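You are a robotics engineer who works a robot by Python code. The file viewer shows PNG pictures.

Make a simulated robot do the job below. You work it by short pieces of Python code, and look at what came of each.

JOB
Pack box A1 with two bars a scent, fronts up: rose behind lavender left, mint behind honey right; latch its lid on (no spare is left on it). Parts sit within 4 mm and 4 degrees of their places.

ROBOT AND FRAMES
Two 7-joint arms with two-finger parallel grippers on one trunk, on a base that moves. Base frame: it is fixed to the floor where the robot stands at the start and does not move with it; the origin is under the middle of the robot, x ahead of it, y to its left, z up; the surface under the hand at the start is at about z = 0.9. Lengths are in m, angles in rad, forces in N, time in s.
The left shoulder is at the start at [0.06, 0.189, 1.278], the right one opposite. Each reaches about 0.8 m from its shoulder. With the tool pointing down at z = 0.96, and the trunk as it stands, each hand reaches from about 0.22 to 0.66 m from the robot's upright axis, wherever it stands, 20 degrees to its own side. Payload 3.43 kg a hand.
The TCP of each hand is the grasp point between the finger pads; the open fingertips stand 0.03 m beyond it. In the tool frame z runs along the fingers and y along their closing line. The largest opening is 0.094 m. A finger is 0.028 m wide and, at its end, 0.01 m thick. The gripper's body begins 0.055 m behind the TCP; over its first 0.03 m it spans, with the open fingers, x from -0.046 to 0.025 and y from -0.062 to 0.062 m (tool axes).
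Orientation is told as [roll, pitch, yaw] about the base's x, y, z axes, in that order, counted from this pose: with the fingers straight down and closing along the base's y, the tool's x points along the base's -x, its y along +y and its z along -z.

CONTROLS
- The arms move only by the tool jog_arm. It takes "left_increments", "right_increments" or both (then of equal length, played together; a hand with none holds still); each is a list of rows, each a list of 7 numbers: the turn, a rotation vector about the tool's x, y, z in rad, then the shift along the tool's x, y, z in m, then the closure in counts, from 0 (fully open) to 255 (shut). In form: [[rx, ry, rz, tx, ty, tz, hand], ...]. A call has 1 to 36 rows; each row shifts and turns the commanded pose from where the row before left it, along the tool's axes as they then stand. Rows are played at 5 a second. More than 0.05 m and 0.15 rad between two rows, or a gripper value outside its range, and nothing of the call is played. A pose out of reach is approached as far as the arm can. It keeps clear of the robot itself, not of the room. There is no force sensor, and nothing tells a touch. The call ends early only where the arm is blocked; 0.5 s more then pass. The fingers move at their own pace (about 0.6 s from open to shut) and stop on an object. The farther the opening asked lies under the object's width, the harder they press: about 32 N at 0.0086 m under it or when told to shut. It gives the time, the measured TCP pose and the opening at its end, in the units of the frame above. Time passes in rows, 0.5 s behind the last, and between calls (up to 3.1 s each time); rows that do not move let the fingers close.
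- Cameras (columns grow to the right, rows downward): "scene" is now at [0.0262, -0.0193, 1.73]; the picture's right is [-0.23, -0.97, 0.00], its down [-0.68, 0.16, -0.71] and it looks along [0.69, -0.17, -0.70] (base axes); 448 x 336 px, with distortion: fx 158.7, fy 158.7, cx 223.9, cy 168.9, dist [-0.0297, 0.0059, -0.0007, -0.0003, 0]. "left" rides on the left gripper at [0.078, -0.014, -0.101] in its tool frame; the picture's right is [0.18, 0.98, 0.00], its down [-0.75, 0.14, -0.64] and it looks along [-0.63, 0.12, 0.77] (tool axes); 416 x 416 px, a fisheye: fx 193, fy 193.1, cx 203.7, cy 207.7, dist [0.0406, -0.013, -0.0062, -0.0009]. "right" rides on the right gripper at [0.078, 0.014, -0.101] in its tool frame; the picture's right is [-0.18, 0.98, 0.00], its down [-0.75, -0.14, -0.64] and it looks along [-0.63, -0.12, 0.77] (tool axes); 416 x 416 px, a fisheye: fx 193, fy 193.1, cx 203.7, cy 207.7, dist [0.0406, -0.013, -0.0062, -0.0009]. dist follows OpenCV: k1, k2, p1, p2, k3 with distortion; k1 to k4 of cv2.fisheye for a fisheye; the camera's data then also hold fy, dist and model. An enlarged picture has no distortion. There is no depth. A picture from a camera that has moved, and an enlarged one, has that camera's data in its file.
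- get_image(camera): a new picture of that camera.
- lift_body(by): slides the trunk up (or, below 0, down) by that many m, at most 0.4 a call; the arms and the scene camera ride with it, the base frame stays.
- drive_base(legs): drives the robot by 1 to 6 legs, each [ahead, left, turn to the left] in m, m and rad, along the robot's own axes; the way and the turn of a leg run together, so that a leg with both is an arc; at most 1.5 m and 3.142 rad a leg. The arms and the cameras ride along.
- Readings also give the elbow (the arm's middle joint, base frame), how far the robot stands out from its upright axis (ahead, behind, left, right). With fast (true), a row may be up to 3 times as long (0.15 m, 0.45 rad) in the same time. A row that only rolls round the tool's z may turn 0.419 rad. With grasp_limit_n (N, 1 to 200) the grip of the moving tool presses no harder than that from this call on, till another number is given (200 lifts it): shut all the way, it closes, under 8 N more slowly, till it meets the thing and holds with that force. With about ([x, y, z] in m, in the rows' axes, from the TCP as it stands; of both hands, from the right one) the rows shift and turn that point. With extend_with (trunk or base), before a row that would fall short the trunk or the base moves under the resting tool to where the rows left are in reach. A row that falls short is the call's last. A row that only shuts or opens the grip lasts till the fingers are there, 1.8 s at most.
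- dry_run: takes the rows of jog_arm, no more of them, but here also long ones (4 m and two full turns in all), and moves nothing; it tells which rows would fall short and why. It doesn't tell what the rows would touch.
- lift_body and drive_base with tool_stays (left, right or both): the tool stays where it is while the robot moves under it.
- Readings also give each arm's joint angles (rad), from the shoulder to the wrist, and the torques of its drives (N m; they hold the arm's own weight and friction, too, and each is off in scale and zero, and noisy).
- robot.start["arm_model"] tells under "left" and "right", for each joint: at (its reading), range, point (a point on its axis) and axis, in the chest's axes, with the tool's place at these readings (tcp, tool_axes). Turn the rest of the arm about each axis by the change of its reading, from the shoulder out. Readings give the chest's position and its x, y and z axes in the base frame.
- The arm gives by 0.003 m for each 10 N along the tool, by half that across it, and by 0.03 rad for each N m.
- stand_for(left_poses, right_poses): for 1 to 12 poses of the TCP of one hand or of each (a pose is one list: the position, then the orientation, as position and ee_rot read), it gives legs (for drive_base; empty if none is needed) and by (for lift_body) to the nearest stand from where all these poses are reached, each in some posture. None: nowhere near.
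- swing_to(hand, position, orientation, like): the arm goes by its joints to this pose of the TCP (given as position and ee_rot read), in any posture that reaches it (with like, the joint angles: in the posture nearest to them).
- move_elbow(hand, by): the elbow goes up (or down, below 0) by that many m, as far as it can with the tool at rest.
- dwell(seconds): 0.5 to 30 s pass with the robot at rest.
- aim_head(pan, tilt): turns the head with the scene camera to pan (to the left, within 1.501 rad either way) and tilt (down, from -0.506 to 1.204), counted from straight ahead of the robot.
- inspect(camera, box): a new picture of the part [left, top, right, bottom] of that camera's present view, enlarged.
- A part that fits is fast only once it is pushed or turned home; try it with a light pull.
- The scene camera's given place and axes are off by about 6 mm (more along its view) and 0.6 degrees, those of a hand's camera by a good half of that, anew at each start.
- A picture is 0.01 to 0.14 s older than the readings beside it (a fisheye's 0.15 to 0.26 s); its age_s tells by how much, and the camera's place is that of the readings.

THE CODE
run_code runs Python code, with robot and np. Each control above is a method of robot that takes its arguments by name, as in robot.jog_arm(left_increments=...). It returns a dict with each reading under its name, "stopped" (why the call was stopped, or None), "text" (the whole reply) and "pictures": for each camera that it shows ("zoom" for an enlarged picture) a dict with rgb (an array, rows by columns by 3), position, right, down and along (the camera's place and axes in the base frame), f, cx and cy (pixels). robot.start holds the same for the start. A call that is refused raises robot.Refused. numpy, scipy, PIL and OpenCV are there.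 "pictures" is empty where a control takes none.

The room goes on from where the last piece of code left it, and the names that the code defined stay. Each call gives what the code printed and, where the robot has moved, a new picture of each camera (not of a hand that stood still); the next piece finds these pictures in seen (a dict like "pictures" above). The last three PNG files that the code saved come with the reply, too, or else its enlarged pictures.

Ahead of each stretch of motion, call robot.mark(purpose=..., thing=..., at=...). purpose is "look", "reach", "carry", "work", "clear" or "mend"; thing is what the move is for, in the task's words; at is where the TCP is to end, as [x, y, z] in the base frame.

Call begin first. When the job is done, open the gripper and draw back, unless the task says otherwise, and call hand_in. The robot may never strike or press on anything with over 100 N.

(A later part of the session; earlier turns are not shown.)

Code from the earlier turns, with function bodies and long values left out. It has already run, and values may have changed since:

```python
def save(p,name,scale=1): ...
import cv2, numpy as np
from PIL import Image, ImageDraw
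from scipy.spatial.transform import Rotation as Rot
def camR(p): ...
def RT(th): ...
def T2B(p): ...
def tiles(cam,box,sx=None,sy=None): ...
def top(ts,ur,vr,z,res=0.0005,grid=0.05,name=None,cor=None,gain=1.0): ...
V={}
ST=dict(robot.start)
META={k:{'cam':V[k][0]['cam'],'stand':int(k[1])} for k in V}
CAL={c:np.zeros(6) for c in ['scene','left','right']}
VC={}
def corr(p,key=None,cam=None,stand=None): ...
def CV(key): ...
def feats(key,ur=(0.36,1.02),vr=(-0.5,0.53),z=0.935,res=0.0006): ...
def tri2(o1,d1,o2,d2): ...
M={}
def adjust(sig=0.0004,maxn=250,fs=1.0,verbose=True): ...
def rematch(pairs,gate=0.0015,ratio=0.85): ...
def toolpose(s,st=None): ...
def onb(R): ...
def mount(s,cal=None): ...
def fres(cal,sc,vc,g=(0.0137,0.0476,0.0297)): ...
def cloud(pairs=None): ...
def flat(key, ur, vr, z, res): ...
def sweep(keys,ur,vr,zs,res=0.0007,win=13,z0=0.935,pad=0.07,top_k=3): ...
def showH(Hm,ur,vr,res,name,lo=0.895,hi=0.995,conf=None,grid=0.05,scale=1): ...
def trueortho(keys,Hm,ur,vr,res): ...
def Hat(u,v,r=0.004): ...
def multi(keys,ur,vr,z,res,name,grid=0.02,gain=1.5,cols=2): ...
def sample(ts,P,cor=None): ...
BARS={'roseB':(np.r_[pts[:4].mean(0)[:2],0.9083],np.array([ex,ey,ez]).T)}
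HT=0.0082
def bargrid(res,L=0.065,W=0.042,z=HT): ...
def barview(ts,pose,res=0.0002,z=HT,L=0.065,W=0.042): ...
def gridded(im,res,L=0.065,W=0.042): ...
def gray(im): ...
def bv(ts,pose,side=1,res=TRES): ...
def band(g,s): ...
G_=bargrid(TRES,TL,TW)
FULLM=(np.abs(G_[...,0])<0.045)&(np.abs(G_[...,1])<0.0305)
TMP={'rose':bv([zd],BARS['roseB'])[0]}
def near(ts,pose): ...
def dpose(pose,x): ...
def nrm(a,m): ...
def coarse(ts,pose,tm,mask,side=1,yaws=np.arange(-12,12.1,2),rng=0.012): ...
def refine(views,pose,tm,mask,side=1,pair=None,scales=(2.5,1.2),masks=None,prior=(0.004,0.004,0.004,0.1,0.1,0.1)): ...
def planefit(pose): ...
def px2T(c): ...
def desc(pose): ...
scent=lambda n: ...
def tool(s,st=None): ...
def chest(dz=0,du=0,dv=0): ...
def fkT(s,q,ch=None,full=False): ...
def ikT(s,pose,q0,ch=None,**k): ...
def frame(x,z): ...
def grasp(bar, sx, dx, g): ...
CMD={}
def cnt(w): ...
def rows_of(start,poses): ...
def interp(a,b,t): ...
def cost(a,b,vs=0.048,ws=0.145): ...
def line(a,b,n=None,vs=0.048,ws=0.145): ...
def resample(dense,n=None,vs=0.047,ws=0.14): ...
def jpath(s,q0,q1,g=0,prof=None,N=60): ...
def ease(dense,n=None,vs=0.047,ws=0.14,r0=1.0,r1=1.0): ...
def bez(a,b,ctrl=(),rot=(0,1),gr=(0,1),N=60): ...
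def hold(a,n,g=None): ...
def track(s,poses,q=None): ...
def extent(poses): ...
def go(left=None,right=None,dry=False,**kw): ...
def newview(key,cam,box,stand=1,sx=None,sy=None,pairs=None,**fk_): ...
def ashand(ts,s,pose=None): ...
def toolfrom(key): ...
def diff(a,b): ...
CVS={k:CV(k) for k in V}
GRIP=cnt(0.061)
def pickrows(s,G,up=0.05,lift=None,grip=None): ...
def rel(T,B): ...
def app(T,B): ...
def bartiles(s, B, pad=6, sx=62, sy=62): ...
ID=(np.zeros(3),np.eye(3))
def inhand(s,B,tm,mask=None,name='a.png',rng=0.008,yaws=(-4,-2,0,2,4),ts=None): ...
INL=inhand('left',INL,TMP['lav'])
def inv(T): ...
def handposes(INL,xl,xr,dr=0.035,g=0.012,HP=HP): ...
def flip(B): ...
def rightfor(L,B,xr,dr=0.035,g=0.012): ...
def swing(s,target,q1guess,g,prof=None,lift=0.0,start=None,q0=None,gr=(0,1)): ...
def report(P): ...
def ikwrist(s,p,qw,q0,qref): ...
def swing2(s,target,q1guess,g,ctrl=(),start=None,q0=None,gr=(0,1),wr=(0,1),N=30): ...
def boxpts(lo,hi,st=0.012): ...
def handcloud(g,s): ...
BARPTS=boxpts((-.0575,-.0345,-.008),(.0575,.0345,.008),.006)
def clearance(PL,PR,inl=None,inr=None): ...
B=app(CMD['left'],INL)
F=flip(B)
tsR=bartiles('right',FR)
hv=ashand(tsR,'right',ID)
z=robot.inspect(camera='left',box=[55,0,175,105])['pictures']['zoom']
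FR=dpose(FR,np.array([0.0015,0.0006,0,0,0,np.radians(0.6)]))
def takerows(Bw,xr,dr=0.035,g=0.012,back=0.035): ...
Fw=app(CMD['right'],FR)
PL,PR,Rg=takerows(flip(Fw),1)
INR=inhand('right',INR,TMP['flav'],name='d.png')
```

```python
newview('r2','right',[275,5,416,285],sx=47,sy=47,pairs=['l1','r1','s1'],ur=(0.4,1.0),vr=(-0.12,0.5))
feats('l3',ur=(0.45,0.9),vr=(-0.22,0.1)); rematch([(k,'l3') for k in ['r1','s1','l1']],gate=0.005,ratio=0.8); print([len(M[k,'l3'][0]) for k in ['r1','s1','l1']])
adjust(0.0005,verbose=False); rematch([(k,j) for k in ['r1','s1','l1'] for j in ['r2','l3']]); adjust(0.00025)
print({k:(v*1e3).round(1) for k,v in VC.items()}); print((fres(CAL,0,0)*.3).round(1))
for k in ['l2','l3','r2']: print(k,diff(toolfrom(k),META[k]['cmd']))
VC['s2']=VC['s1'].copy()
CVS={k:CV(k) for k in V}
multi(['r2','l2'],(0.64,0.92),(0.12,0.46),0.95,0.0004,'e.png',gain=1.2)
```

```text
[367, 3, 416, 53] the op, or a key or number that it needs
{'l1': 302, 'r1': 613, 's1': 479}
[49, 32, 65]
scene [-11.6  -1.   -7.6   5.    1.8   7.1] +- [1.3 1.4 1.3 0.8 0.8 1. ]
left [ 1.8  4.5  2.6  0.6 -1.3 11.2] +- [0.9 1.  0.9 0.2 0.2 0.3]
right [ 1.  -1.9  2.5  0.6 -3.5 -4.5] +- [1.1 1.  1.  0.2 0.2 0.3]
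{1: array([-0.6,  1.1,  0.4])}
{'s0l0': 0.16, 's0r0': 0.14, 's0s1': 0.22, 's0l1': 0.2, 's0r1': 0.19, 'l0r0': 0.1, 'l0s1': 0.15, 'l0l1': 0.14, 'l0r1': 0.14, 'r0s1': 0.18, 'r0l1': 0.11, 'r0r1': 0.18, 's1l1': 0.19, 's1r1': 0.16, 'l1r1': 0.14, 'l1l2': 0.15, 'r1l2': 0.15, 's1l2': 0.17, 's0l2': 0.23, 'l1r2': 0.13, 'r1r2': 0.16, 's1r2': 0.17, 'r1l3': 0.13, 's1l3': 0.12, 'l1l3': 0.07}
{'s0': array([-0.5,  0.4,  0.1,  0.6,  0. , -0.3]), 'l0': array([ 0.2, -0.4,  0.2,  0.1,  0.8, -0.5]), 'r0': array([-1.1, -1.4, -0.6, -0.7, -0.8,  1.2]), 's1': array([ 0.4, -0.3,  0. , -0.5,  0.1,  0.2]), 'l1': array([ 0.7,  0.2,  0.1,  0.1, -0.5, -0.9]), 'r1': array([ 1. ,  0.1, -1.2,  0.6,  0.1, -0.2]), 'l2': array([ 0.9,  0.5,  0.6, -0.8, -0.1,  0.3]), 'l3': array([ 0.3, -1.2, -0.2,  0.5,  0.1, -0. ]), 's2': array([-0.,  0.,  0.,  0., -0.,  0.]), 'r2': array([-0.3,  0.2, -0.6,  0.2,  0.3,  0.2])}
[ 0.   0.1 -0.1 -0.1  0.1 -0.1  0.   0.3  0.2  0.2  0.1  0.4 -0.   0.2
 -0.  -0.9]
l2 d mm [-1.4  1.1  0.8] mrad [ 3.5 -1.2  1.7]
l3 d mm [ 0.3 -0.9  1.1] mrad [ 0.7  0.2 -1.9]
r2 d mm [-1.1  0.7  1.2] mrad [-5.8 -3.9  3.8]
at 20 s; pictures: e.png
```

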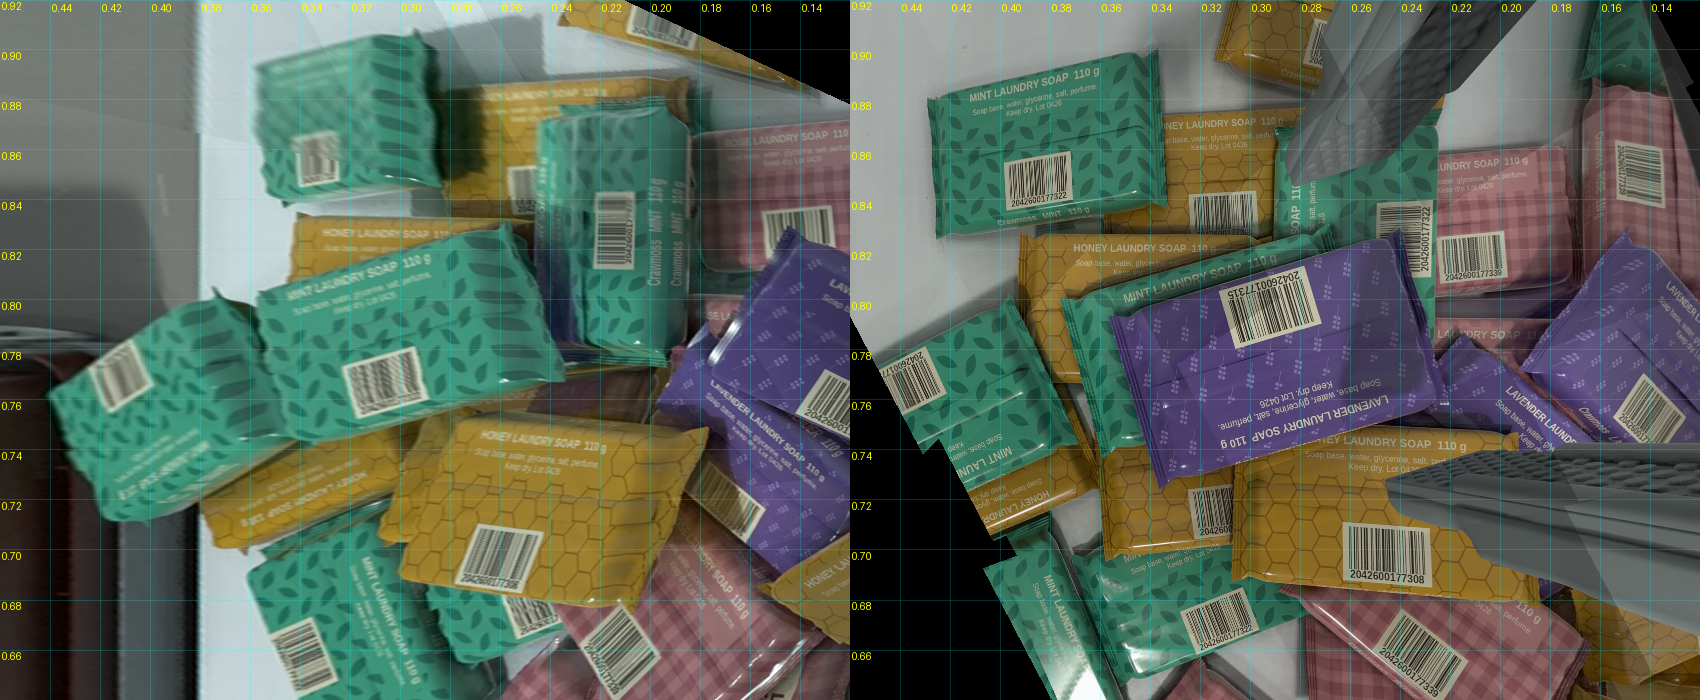

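```python
pose=(np.array([0.781,0.312,0.941]),RT(np.radians(-73)))
s_,pose=coarse(near(CVS['r2'],pose),pose,TMP['mint'],FULLM,yaws=np.arange(-4,4.1,2),rng=0.02); pose,cc=refine([CVS['r2']],pose,TMP['mint'],FULLM,prior=(0.004,0.004,0.001,0.05,0.05,0.1)); print(s_,desc(pose),cc); BARS['mint2']=pose
BOX=(np.array([0.806,-0.325,0.902]),RT(np.radians(2.3)))
def cell(cu,cv,hb,xs,INR,roll=0.0):
    # tool pose that puts the held bar (front up) at box (cu,cv), its underside hb over the floor; xs: camera toward +v (1) or -v (-1)
    sx=np.sign(INR[1][0,0])*xs; Rb=BOX[1]@Rot.from_euler('x',0).as_matrix()@Rot.from_euler('y',roll).as_matrix()@np.array([[0,sx,0],[-sx,0,0],[0,0,1.]]).T
    return app((BOX[0]+BOX[1]@np.array([cu,cv,hb+HT]),Rb),inv(INR))
TR=cell(-0.028,0.0575,0.165,-1,INR); print(TR[0],TR[1].round(2))
G=grasp(BARS['mint2'],-1,-0.027,0.012); TL_=(G[0]-G[1][:,2]*0.05,G[1]); print(G[1].round(2))
dL,QL=swing2('left',TL_,[0.3,1,0.2,1.6,0,0.35,-1.6],cnt(0.082),[[0.74,0.30,1.17]]); dR,QR=swing2('right',TR,[0.2,1,0.1,1.4,0,0.6,-1.8],GRIP,[[0.75,-0.17,1.18]])
PR=ease(dR); PL=ease(dL); print(len(PL),len(PR)); n=max(len(PL),len(PR)); PR=ease(dR,n); PL=ease(dL,n); report(PL); print(); report(PR); print(QL[::6].round(2),QR[::6].round(2)); print(clearance(PL,PR,None,INR)); go(PL,PR,dry=True)
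print([round(float(((BARPTS@INR[1].T+INR[0])@R.T+p)[:,2].min()),3) for p,R,g in PR])
```

```text
0.42978624 p [0.7854 0.3124 0.9409] yaw -74.8  long-tilt 1.8  cross-tilt -0.3 [0.85]
[ 0.7764552  -0.28501874  1.09988103] [[ 0.04 -1.   -0.  ]
 [-1.   -0.04  0.01]
 [-0.01  0.   -1.  ]]
[[-0.26  0.97  0.  ]
 [ 0.96  0.26 -0.03]
 [-0.03 -0.01 -1.  ]]
19 19
   [0.688 0.088 1.17 ] z [ 0.17 -0.98 -0.1 ] x [ 0.98  0.18 -0.05] low 1.109
   [0.702 0.141 1.165] z [ 0.44 -0.82 -0.36] x [ 0.87  0.49 -0.07] low 1.100
   [0.719 0.199 1.153] z [ 0.56 -0.54 -0.63] x [0.7  0.71 0.01] low 1.090
   [0.737 0.258 1.128] z [ 0.51 -0.2  -0.84] x [0.51 0.86 0.1 ] low 1.071
   [0.756 0.304 1.088] z [ 0.31  0.03 -0.95] x [0.25 0.96 0.11] low 1.042
   [0.772 0.332 1.041] z [ 0.08  0.05 -1.  ] x [-0.09  1.    0.04] low 1.006

   [ 0.722 -0.043  1.171] z [ 0.15  0.98 -0.1 ] x [ 0.99 -0.15 -0.03] low 1.111
   [ 0.73  -0.081  1.171] z [ 0.39  0.84 -0.37] x [ 0.9  -0.43 -0.02] low 1.107
   [ 0.74  -0.124  1.166] z [ 0.51  0.58 -0.64] x [ 0.79 -0.61  0.08] low 1.102
   [ 0.751 -0.174  1.154] z [ 0.5   0.24 -0.83] x [ 0.65 -0.74  0.17] low 1.097
   [ 0.762 -0.224  1.135] z [ 0.33 -0.02 -0.95] x [ 0.47 -0.87  0.18] low 1.089
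   [ 0.772 -0.266  1.112] z [ 0.09 -0.06 -0.99] x [ 0.19 -0.98  0.08] low 1.077
[[ 0.22  0.98  0.38  1.81 -1.8  -1.56 -1.62]
 [ 0.44  0.7   0.4   2.17 -1.42 -1.17 -1.64]
 [ 0.42  0.56  0.34  2.26 -1.05 -0.78 -1.66]
 [ 0.33  0.59  0.29  2.15 -0.67 -0.39 -1.68]
 [ 0.29  0.76  0.24  1.9  -0.3   0.   -1.71]
 [ 0.35  1.04  0.18  1.54  0.08  0.39 -1.73]] [[ 0.16  0.92  0.54  1.58 -1.73 -1.59 -1.48]
 [ 0.27  0.61  0.54  2.   -1.38 -1.18 -1.56]
 [ 0.23  0.44  0.45  2.18 -1.03 -0.76 -1.64]
 [ 0.15  0.43  0.36  2.16 -0.69 -0.35 -1.72]
 [ 0.14  0.55  0.28  1.98 -0.34  0.06 -1.8 ]
 [ 0.27  0.78  0.19  1.7   0.01  0.48 -1.88]]
[ 36  52  70  89 111 135 164 195 230 268 302 331 359 389 415 443 472 490
 497]
19 rows: every row is in reach
[1.135, 1.133, 1.13, 1.128, 1.126, 1.123, 1.118, 1.112, 1.107, 1.101, 1.096, 1.091, 1.086, 1.081, 1.077, 1.074, 1.071, 1.068, 1.067]
at 20 s; pictures: scene
```

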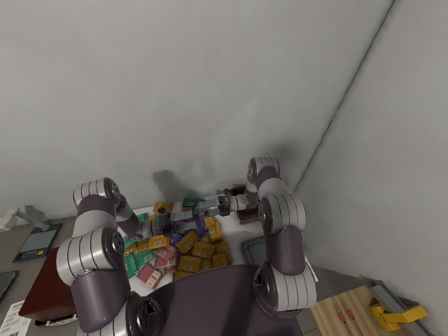

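```python
robot.mark(purpose='carry',thing='lavender bar to box A1, front left',at=T2B(TR[0]-[0,0,0.165]).tolist())
r=go(PL,PR)
```

```text
left at [0.7785 0.3406 1.0177] off mm [ 0.3 -0.2  1.4] mrad [-5. -0.  3.] width 0.0829 q [0.351, 1.14, -0.021, 1.663, 0.098, 0.367, -1.749]
right at [ 0.7753 -0.2849  1.0997] off mm [-1.1  0.1 -0.2] mrad [ 2. -3.  4.] width 0.0685 q [0.269, 0.958, -0.157, 1.906, 0.024, 0.431, -1.897]
19 rows, t 24.4
at 24 s; pictures: scene, right, left
```

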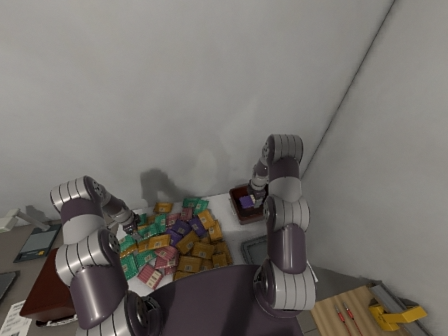

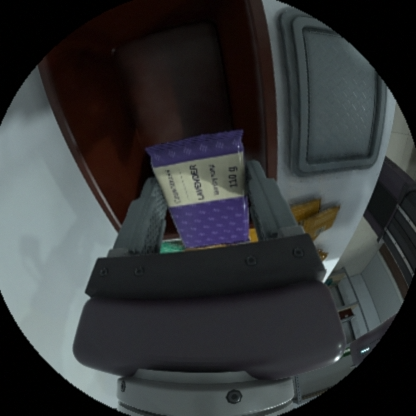

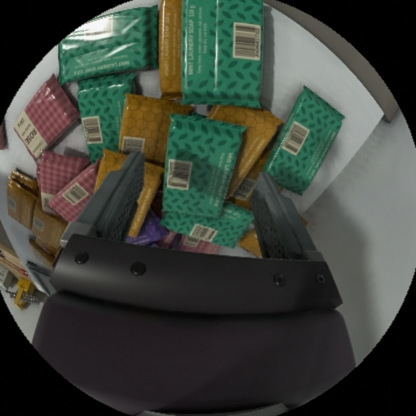

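```python
newview('r3','right',[35,0,390,250],sx=51,sy=50)
newview('s3','scene',[220,175,285,230],sx=33,sy=28); VC['s3']=VC['s1'].copy()
newview('l4','left',[50,0,350,255],sx=60,sy=64)
print(diff(toolfrom('r3'),CMD['right']))
def topB(ts,z,res=0.0004,L=0.18,W=0.13,gain=1.8,grid=0.02,box=None):
    # box frame view: far is up, left is left; z over the box frame's origin
    box=box or BOX; Y,X=np.meshgrid(np.arange(L,-L,-res),np.arange(W,-W,-res))
    im=sample(ts,T2B(np.stack([X,Y,np.full_like(X,z)],-1)@box[1].T+box[0])); im=(255*(im/255.)**(1/gain)).astype(np.uint8)
    I=Image.fromarray(im); d=ImageDraw.Draw(I,'RGBA')
    if grid:
        for x in np.arange(-np.floor(W/grid)*grid,W,grid): d.line([(0,(W-x)/res),(I.width,(W-x)/res)],fill=(0,255,255,45)); d.text((2,(W-x)/res),'%d'%round(x*1e3),fill=(255,255,0))
        for y in np.arange(-np.floor(L/grid)*grid,L,grid): d.line([((L-y)/res,0),((L-y)/res,I.height)],fill=(0,255,255,45)); d.text(((L-y)/res+2,2),'%d'%round(y*1e3),fill=(255,255,0))
    return np.array(I)
save(np.vstack([np.hstack([topB(CV(k),z) for k in ['r3','s3']]) for z in (0,0.134)]),'f.png')
```

```text
d mm [-1.2  1.1 -0. ] mrad [ 2.8 -4.5  5.2]
at 24 s; pictures: f.png
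```

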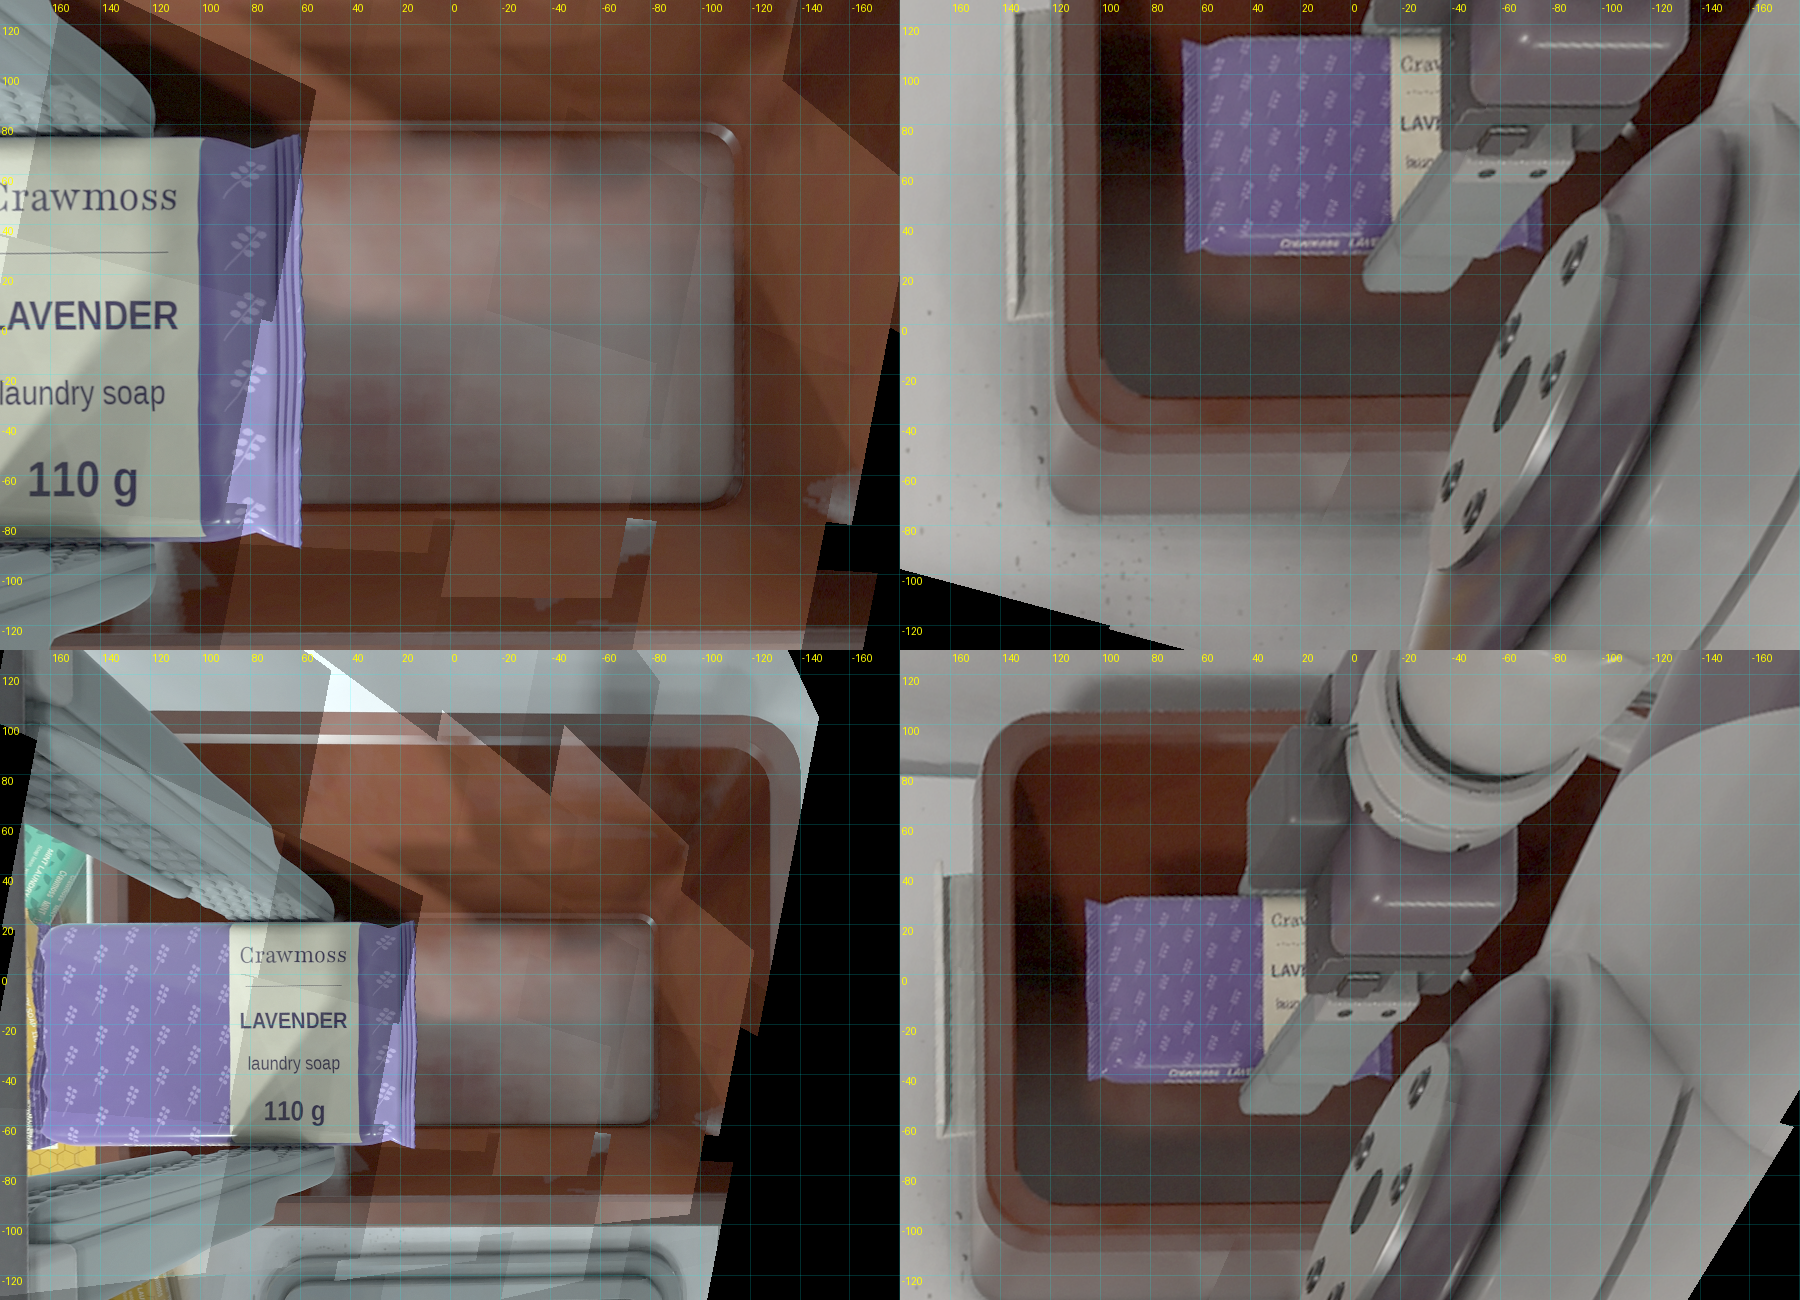

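```python
feats('r3',ur=(0.36,0.74),vr=(-0.5,0.12),z=0.91)
for k in ['r0','r1']: feats(k,ur=(0.36,0.74),vr=(-0.5,0.12),z=0.91)
rematch([(k,'r3') for k in ['r0','r1']],gate=0.004,ratio=0.8); print([len(M[k,'r3'][0]) for k in ['r0','r1']])
feats('r1'); feats('l4',ur=(0.52,1.0),vr=(0.1,0.52)); rematch([(k,'l4') for k in ['r1','l1','s1']],gate=0.003,ratio=0.8)
adjust(0.0003); VC['s2']=VC['s1'].copy(); VC['s3']=VC['s1'].copy()
for k in ['l2','l3','r2','r3','l4']: print(k,diff(toolfrom(k),META[k]['cmd']))
CVS={k:CV(k) for k in V}
save(np.vstack([np.hstack([topB(CVS[k],0.1335,0.0005) for k in ks]) for ks in (['r3','s3'],['r0','r1'],['l3','s2'])]),'g.png')
```

```text
[27, 32]
scene [-11.9  -1.5  -7.9   5.1   1.7   7.5] +- [1.3 1.4 1.3 0.8 0.8 0.9]
left [ 2.5  3.9  4.1  0.7 -1.1 11.1] +- [0.9 1.  0.9 0.2 0.2 0.3]
right [ 1.1 -1.   1.9  0.5 -3.6 -4.5] +- [1.  1.  0.9 0.2 0.2 0.3]
{1: array([-0.6,  1.5, -0.6])}
{'s0l0': 0.16, 's0r0': 0.14, 's0s1': 0.22, 's0l1': 0.21, 's0r1': 0.18, 'l0r0': 0.1, 'l0s1': 0.14, 'l0l1': 0.13, 'l0r1': 0.13, 'r0s1': 0.17, 'r0l1': 0.11, 'r0r1': 0.19, 's1l1': 0.19, 's1r1': 0.16, 'l1r1': 0.14, 'l1l2': 0.14, 'r1l2': 0.15, 's1l2': 0.17, 's0l2': 0.23, 'l1r2': 0.13, 'r1r2': 0.17, 's1r2': 0.17, 'r1l3': 0.14, 's1l3': 0.12, 'l1l3': 0.07, 'r0r3': 0.17, 'r1r3': 0.36, 'r1l4': 0.2, 'l1l4': 0.22, 's1l4': 0.24}
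l2 d mm [-1.6  1.   0.7] mrad [ 2.8 -0.6  3.2]
l3 d mm [-0.2 -0.9  1. ] mrad [ 0.9  1.  -2.8]
r2 d mm [-1.5  0.8  1.1] mrad [-5.5 -2.9  3.8]
r3 d mm [-2.   0.4  0. ] mrad [ 1.6 -3.6  6.7]
l4 d mm [-1.3 -0.1  2.2] mrad [ -4.   -2.  -10.5]
at 24 s; pictures: g.png
```

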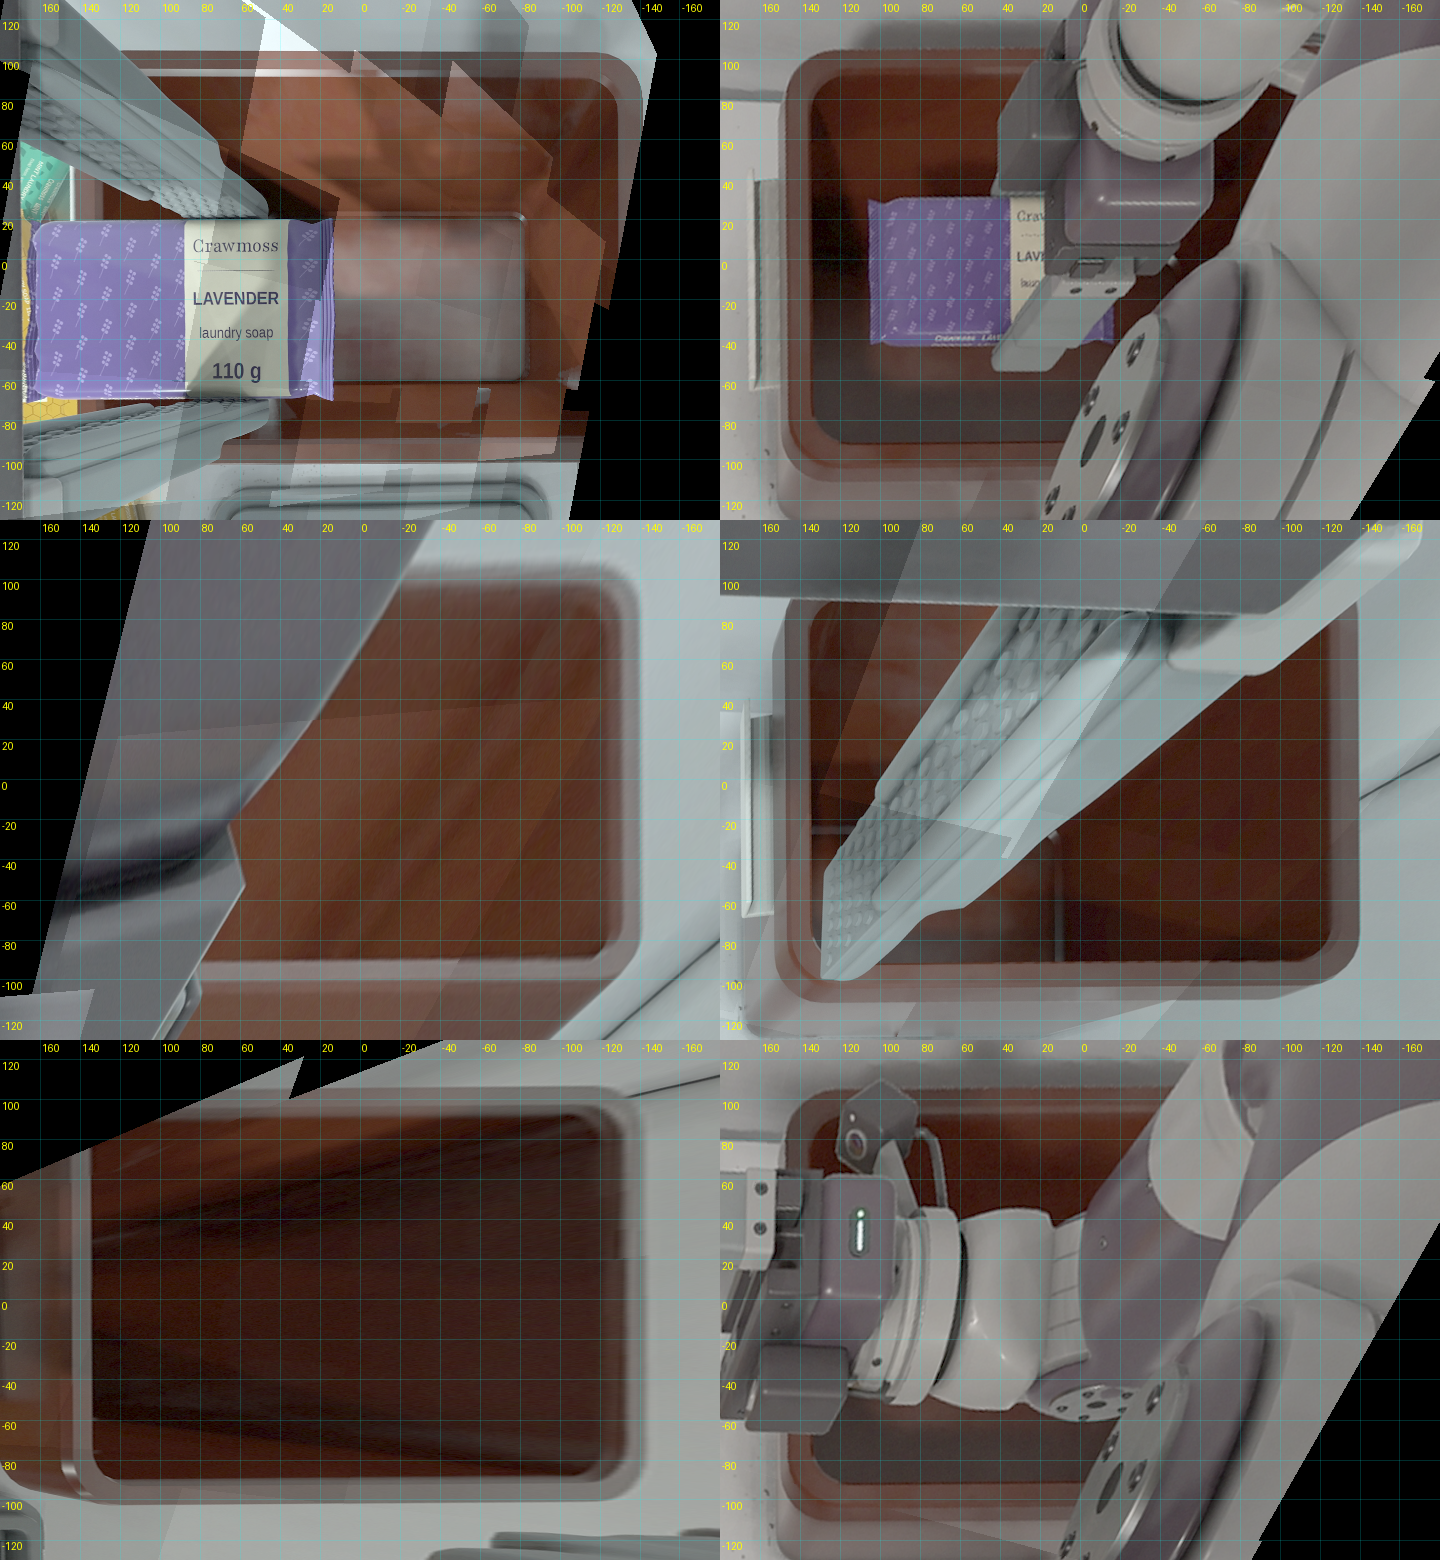

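```python
BOX=(np.array([0.8076,-0.322,0.902]),RT(np.radians(2.5)))
def handbar(s,name,tm,ts=None,mask=None,rng=0.006,yaws=(-2,0,2),img=None):
    mask=FULLM if mask is None else mask
    B0=BARS[name] if isinstance(name,str) else name
    hv=ashand(ts or bartiles(s,rel(CMD[s],B0),pad=20),s); sc_,pose=coarse(near(hv,B0),B0,tm,mask,yaws=yaws,rng=rng); pose,cc=refine([hv],pose,tm,mask)
    print('map ',desc(B0)); print('hand',desc(pose),round(sc_,2),cc); return pose,hv
def showgrasp(hv,bar,dx,w,name,z=HT):
    res=0.00025; im=gridded(barview(hv,bar,res,z=z,L=0.09,W=0.075),res,L=0.09,W=0.075)
    for sy in (1,-1):
        cv2.rectangle(im,(int((dx-.014+.09)/res),int((.075-sy*w/2)/res)),(int((dx+.014+.09)/res),int((.075-sy*(w/2+.01))/res)),(255,0,0),1)
    save(im,name)
pm,hv=handbar('left','mint2',TMP['mint'],V['l4']); showgrasp(hv,pm,-0.027,0.082,'a.png')
INR=inhand('right',INR,TMP['flav'],name=None,ts=V['r3'])
BIAS=(np.array([-0.0015,0.0006,0.0]),0.005)
def unbias(T): return (T[0]-BIAS[0],RT(-BIAS[1])@T[1])
def wallgap(P,inr=None):
    # least clearance of the right hand (and its bar) to the inside of the box, mm
    out=[]
    for p,R,g in P:
        A=handcloud(g,'right')
        if inr is not None: A=np.vstack([A,BARPTS@inr[1].T+inr[0]])
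        X=(A@(RT(BIAS[1])@R).T+p+BIAS[0]-BOX[0])@BOX[1]; X=X[X[:,2]<0.136]
        if len(X)==0: out.append(99); continue
        out.append(int(round(1e3*min((0.076+0.112*X[:,2]-np.abs(X[:,0])).min(),(0.119+0.09*X[:,2]-np.abs(X[:,1])).min()))))
    return out
TS=unbias(cell(-0.025,0.0585,0.001,-1,INR)); a=CMD['right']; b=TS+(GRIP,)
PR=ease(bez(a,b,[TS[0]+[0.002,-0.001,0.13],TS[0]+[0.001,-0.001,0.04]],rot=(0,0.3)),vs=0.035,r1=2.5)+hold(b,1)+hold(b,2,cnt(0.074))
up=(TS[0]+[0,0,0.022],TS[1],cnt(0.074)); PR+=line(PR[-1],up,2)+hold(up,1)+hold(up,1,cnt(0.035))
print(wallgap(PR,INR)); go(right=PR,dry=True)
```

```text
map  p [0.7854 0.3124 0.9409] yaw -74.8  long-tilt 1.8  cross-tilt -0.3
hand p [0.7864 0.3146 0.9377] yaw -74.2  long-tilt 1.8  cross-tilt -0.9 0.74 [0.92]
right bar in tool [-16.2   0.2  25.2] turn from expected deg [-0.3 -0.2 -0.1] fit 0.8 [0.83]
[99, 15, 12, 9, 6, 4, 3, 3, 2, 2, 4, 5, 5, 5]
14 rows: every row is in reach
at 24 s; pictures: scene, a.png
```

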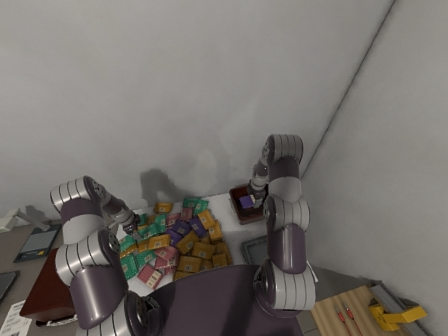

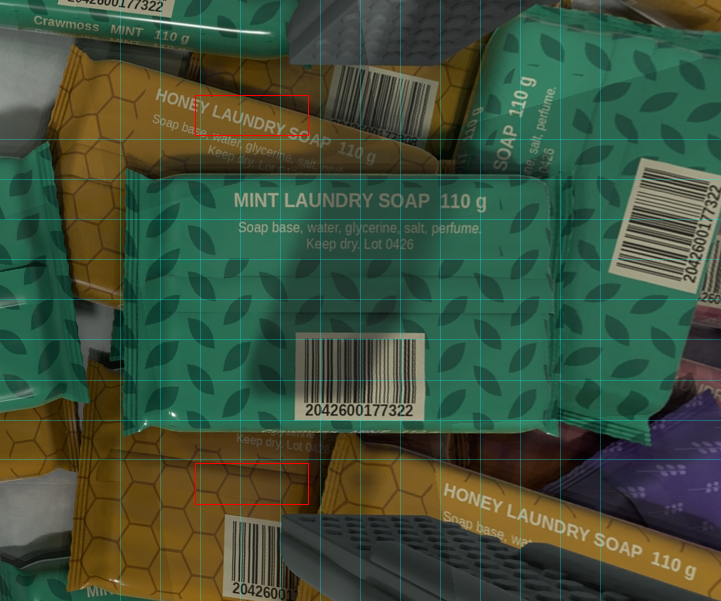

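```python
G=grasp(pm,-1,-0.029,0.012); INL=rel(G,pm); PL=pickrows('left',G)
robot.mark(purpose='carry',thing='lavender bar into box A1; left hand takes a mint bar',at=T2B(TS[0]).tolist())
r=go(PL,PR)
INL=inhand('left',INL,TMP['mint'],name=None)
Bexp=app(TS,INR); pb,hv=handbar('right',Bexp,TMP['flav'])
def inbox(pose,T=None):
    # pose in the commanded frame of the right hand -> box frame
    p=(pose[0]+BIAS[0]-BOX[0])@BOX[1]; R=BOX[1].T@RT(BIAS[1])@pose[1]
    return 'box mm %s yaw %.1f tilt %.1f'%((p*1e3).round(1),(np.degrees(np.arctan2(R[1,0],R[0,0])))%180-90,np.degrees(np.arccos(abs(R[2,2]))))
print(inbox(pb))
```

```text
left at [0.7774 0.342  1.0143] off mm [-1.3 -1.4  1.3] mrad [-1. -1. -1.] width 0.0682 q [0.351, 1.14, -0.002, 1.641, 0.084, 0.379, -1.728]
right at [ 0.7827 -0.2839  0.9589] off mm [ 0.5 -2.4  0.6] mrad [ 3.  0. -1.] width 0.0353 q [0.258, 1.314, -0.058, 1.621, 0.028, 0.258, -1.883]
14 rows, t 27.6
left bar in tool [-30.5  -0.1  25.2] turn from expected deg [-0.5  0.1  0.3] fit 0.7 [0.75]
map  p [ 0.7817 -0.2652  0.9112] yaw -87.8  long-tilt 0.0  cross-tilt -0.0
hand p [ 0.7828 -0.2638  0.9092] yaw -87.6  long-tilt -1.2  cross-tilt -0.2 0.53 [0.55]
box mm [-23.7  59.9   7.2] yaw 0.2 tilt 1.2
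at 28 s; pictures: scene, right, left, 377_zoom.png, 378_zoom.png, 379_zoom.png
```

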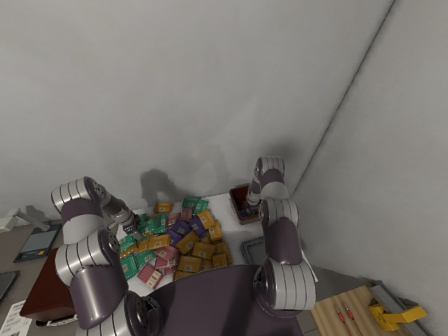

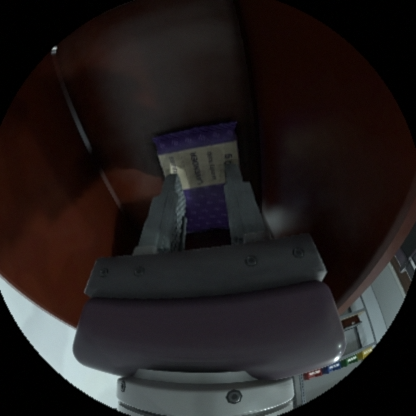

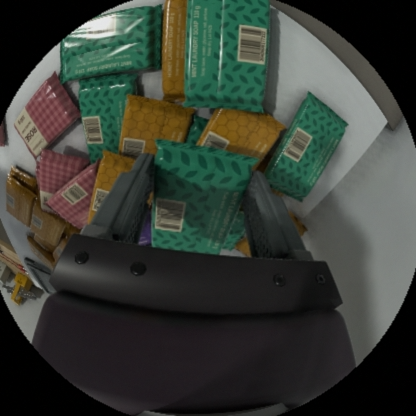

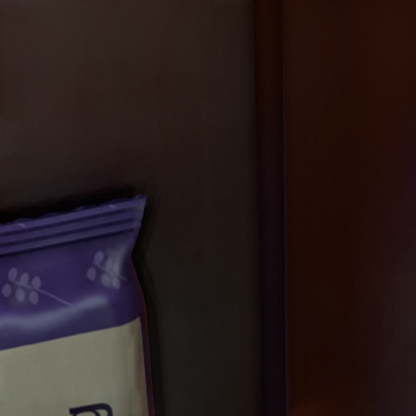

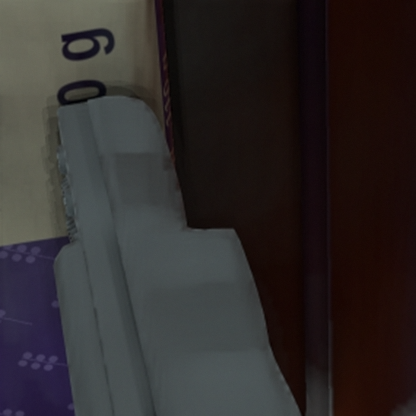

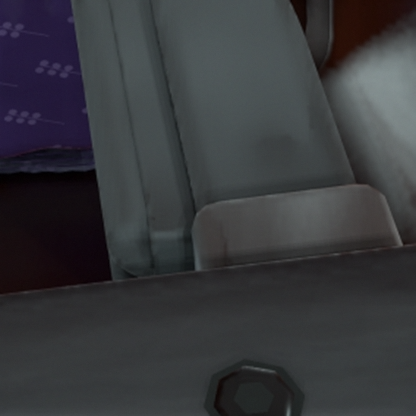

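```python
def occl(s,X,w):
    # X: points in the tool frame; True where fingers or body hide them from the hand camera
    o=mount(s)[1]; d=X-o; hid=np.zeros(X.shape[:-1],bool); h_=w/2; e=0.002
    for lo,hi in [((-.014,h_,-.06),(.014,h_+.011,.03)),((-.014,-h_-.011,-.06),(.014,-h_,.03)),((-.014,h_-.004,-.06),(.014,h_+.016,.003)),((-.014,-h_-.016,-.06),(.014,-h_+.004,.003)),((-.046,-.054,-.1),(.025,.054,-.055))]:
        with np.errstate(divide='ignore',invalid='ignore'):
            t1=(np.array(lo)-e-o)/d; t2=(np.array(hi)+e-o)/d
        tn=np.minimum(t1,t2).max(-1); tf=np.maximum(t1,t2).min(-1); hid|=(tn<tf)&(tn<1)&(tf>0)
    return hid
def fitrel(s,B0,tm,hv,mask=None,rng=0.005,yaws=(-2,0,2),prior=(0.004,0.004,0.004,0.1,0.1,0.1),docoarse=True):
    mask=FULLM if mask is None else mask; pose=B0; sc_=0
    if docoarse: sc_,pose=coarse(near(hv,B0),B0,tm,mask,yaws=yaws,rng=rng)
    T=rel(CMD[s],pose); m=~occl(s,G_@T[1].T+T[0],ST[s+'_gripper_width']); m=cv2.erode(np.uint8(m),np.ones((9,9)))>0
    pose,cc=refine([hv],pose,tm,mask,masks=[m],prior=prior); return pose,round(float(sc_),2),cc
def BOXc(): return (BOX[0]-BIAS[0],RT(-BIAS[1])@BOX[1])
hv=ashand(tiles('right',[50,10,290,250],60,60),'right')
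pb,s_,cc=fitrel('right',Bexp,TMP['flav'],hv); print(desc(pb),cc,inbox(pb))
save(np.vstack([topB(hv,z,0.0003,L=0.15,W=0.1,gain=2.2,grid=0.01,box=BOXc()) for z in (0.0,0.0082)]),'a.png')
```

```text
p [ 0.7828 -0.2639  0.9093] yaw -87.7  long-tilt -1.3  cross-tilt -0.1 [0.91] box mm [-23.7  59.8   7.3] yaw 0.1 tilt 1.3
at 28 s; pictures: a.png
```

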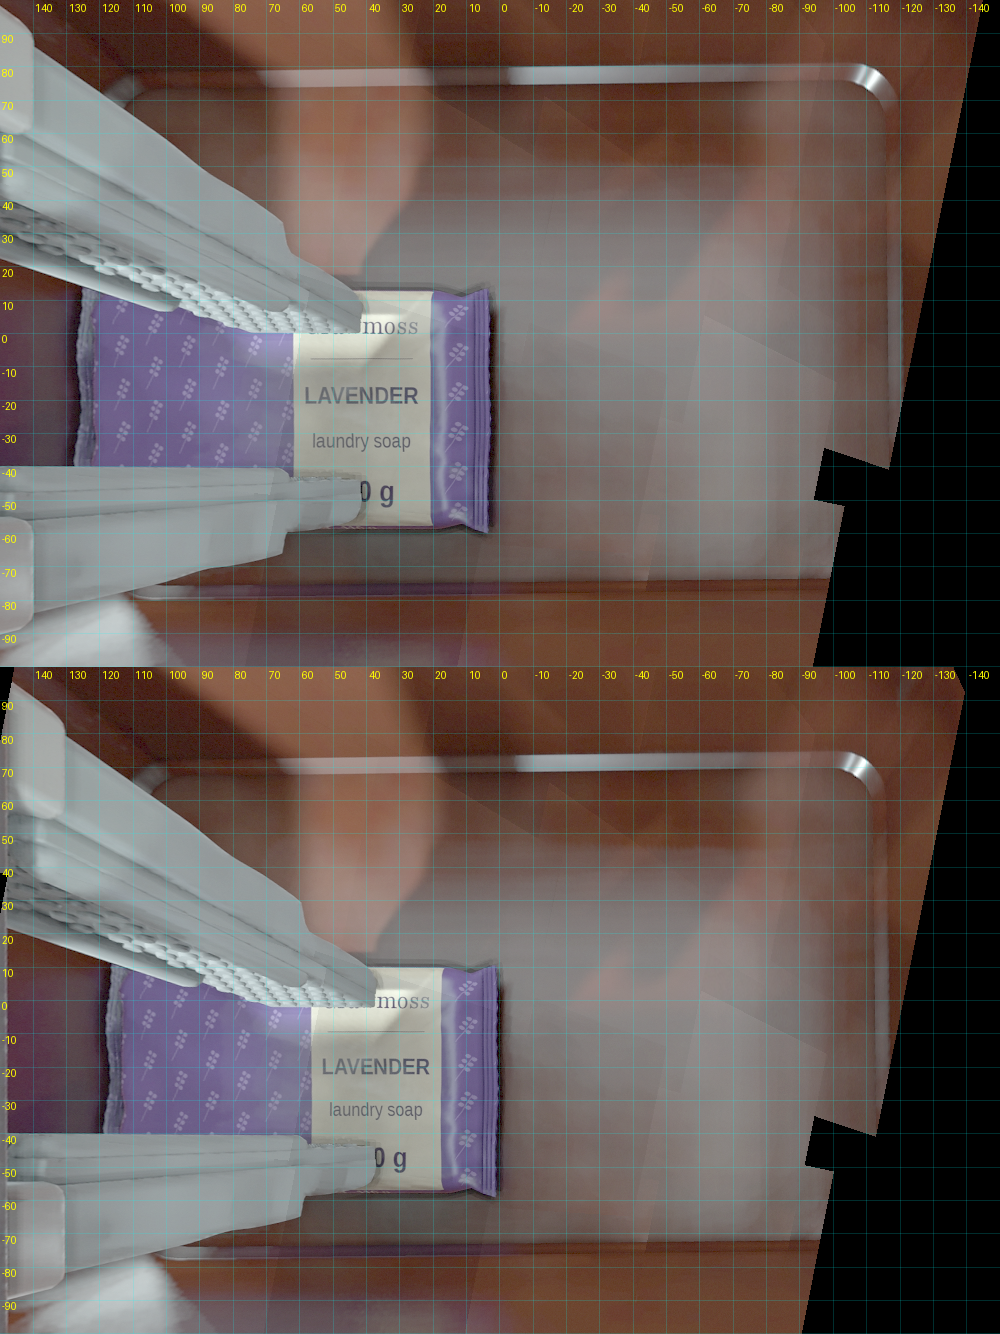

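```python
def boxtool(cu,cv,ztip,R=None):
    R=CMD['right'][1] if R is None else R; b=BOXc(); p=b[0]+b[1]@np.array([cu,cv,0]); p[2]=ztip; return (p-R[:,2]*0.03,R)
def dragrows(a,cu,cv,ztop,du,dv=0,w=0.012,press=0.002,up=0.03):
    g=cnt(w); A=boxtool(cu,cv,ztop+0.007)+(g,); Bp=boxtool(cu,cv,ztop-press)+(g,); C=boxtool(cu+du,cv+dv,ztop-press)+(g,); D=boxtool(cu+du,cv+dv,ztop+up)+(g,)
    P=line(a,A,2,vs=0.03); P=[(p,R,g) for p,R,_ in P]
    return P+line(A,Bp,2)+hold(Bp,1)+ease(bez(Bp,C),vs=0.007)+hold(C,1)+ease(bez(C,D),vs=0.03)
PR=dragrows(CMD['right'],-0.009,0.0595,0.917,-0.0175,-0.001); print(wallgap(PR))
robot.mark(purpose='work',thing='lavender bar, slid to the front wall of box A1',at=T2B(PR[-4][0]).tolist())
r=go(right=PR)
hv=ashand(tiles('right',[50,10,290,250],60,60),'right')
pb2,s_,cc=fitrel('right',(pb[0]+BOXc()[1]@[-0.01,0,0],pb[1]),TMP['flav'],hv,rng=0.013); print(desc(pb2),cc,inbox(pb2))
save(topB(hv,0.003,0.0003,L=0.15,W=0.1,gain=2.2,grid=0.01,box=BOXc()),'a.png')
```

```text
[19, 23, 23, 22, 22, 22, 17, 11, 8, 8, 9, 11, 12]
right at [ 0.7794 -0.2656  0.977 ] off mm [-0.8 -0.3  0. ] mrad [ 3.  0. -1.] width 0.0124 q [0.22, 1.236, -0.035, 1.684, 0.026, 0.251, -1.841]
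13 rows, t 30.8
p [ 0.7705 -0.2673  0.9089] yaw -89.7  long-tilt -0.9  cross-tilt 0.2 [0.9] box mm [-36.2  56.9   6.9] yaw -1.9 tilt 0.9
at 31 s; pictures: scene, right, a.png
```

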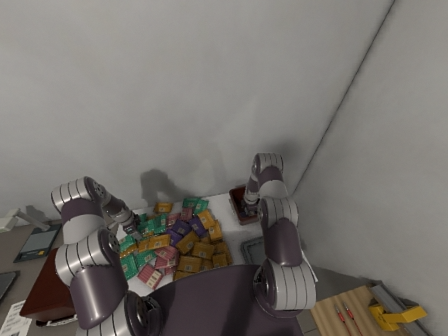

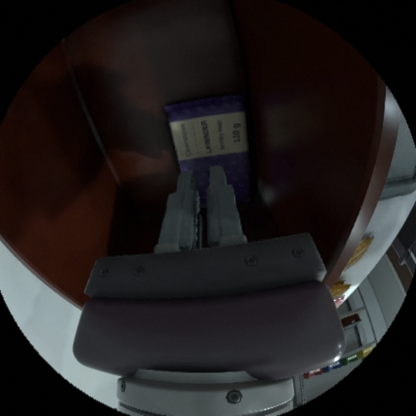

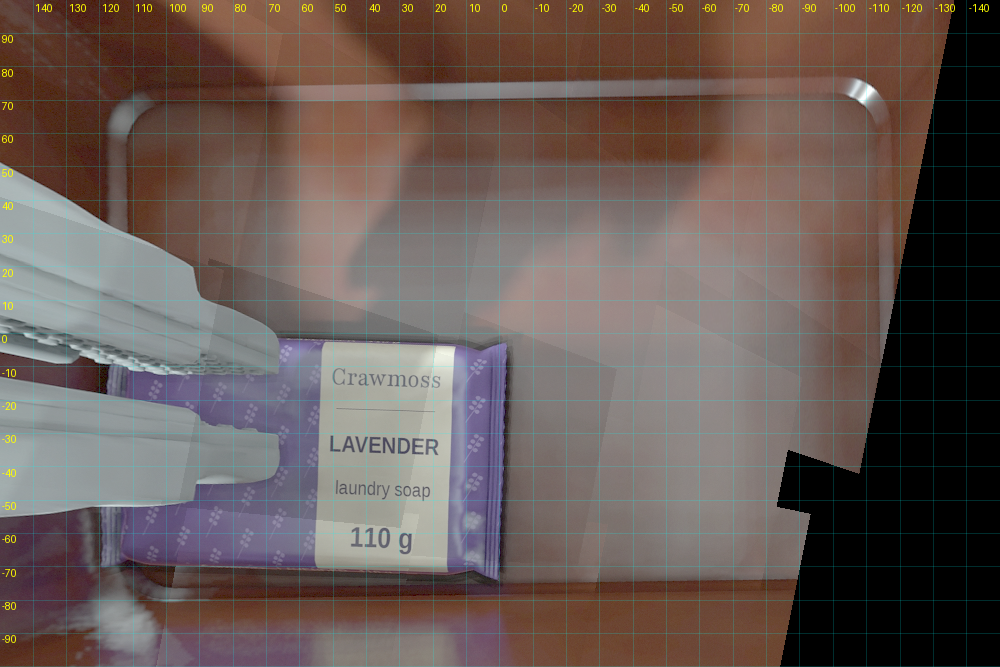

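```python
def scenebox():
    return [corr(p,'s1') if np.linalg.norm(p['position']-V['s1'][0]['position'])<0.003 else corr(p,cam='scene',stand=1) for p in tiles('scene',[220,175,285,230],33,28)]
sb=scenebox(); print(sb[0]['position'],CVS['s3'][0]['position'],CVS['s1'][0]['position'],camR(sb[0])[:,2],camR(CVS['s3'][0])[:,2])
save(np.vstack([np.hstack([topB(t,z,0.0004,grid=0.01) for t in (CVS['s3'],sb)]) for z in (0.1335,0.0)]),'b.png')
save(topB(hv,0.007,0.00012,L=0.13,W=0.09,gain=2.2,grid=0.01,box=BOXc())[600:,:1300],'c.png')
```

```text
[ 0.3207604  -0.11782535  1.80650606] [ 0.32045327 -0.11817984  1.80674938] [ 0.31945744 -0.11748184  1.80275255] [ 0.60170104 -0.36180314 -0.71207749] [ 0.60192888 -0.36116451 -0.71220911]
at 31 s; pictures: b.png, c.png
```

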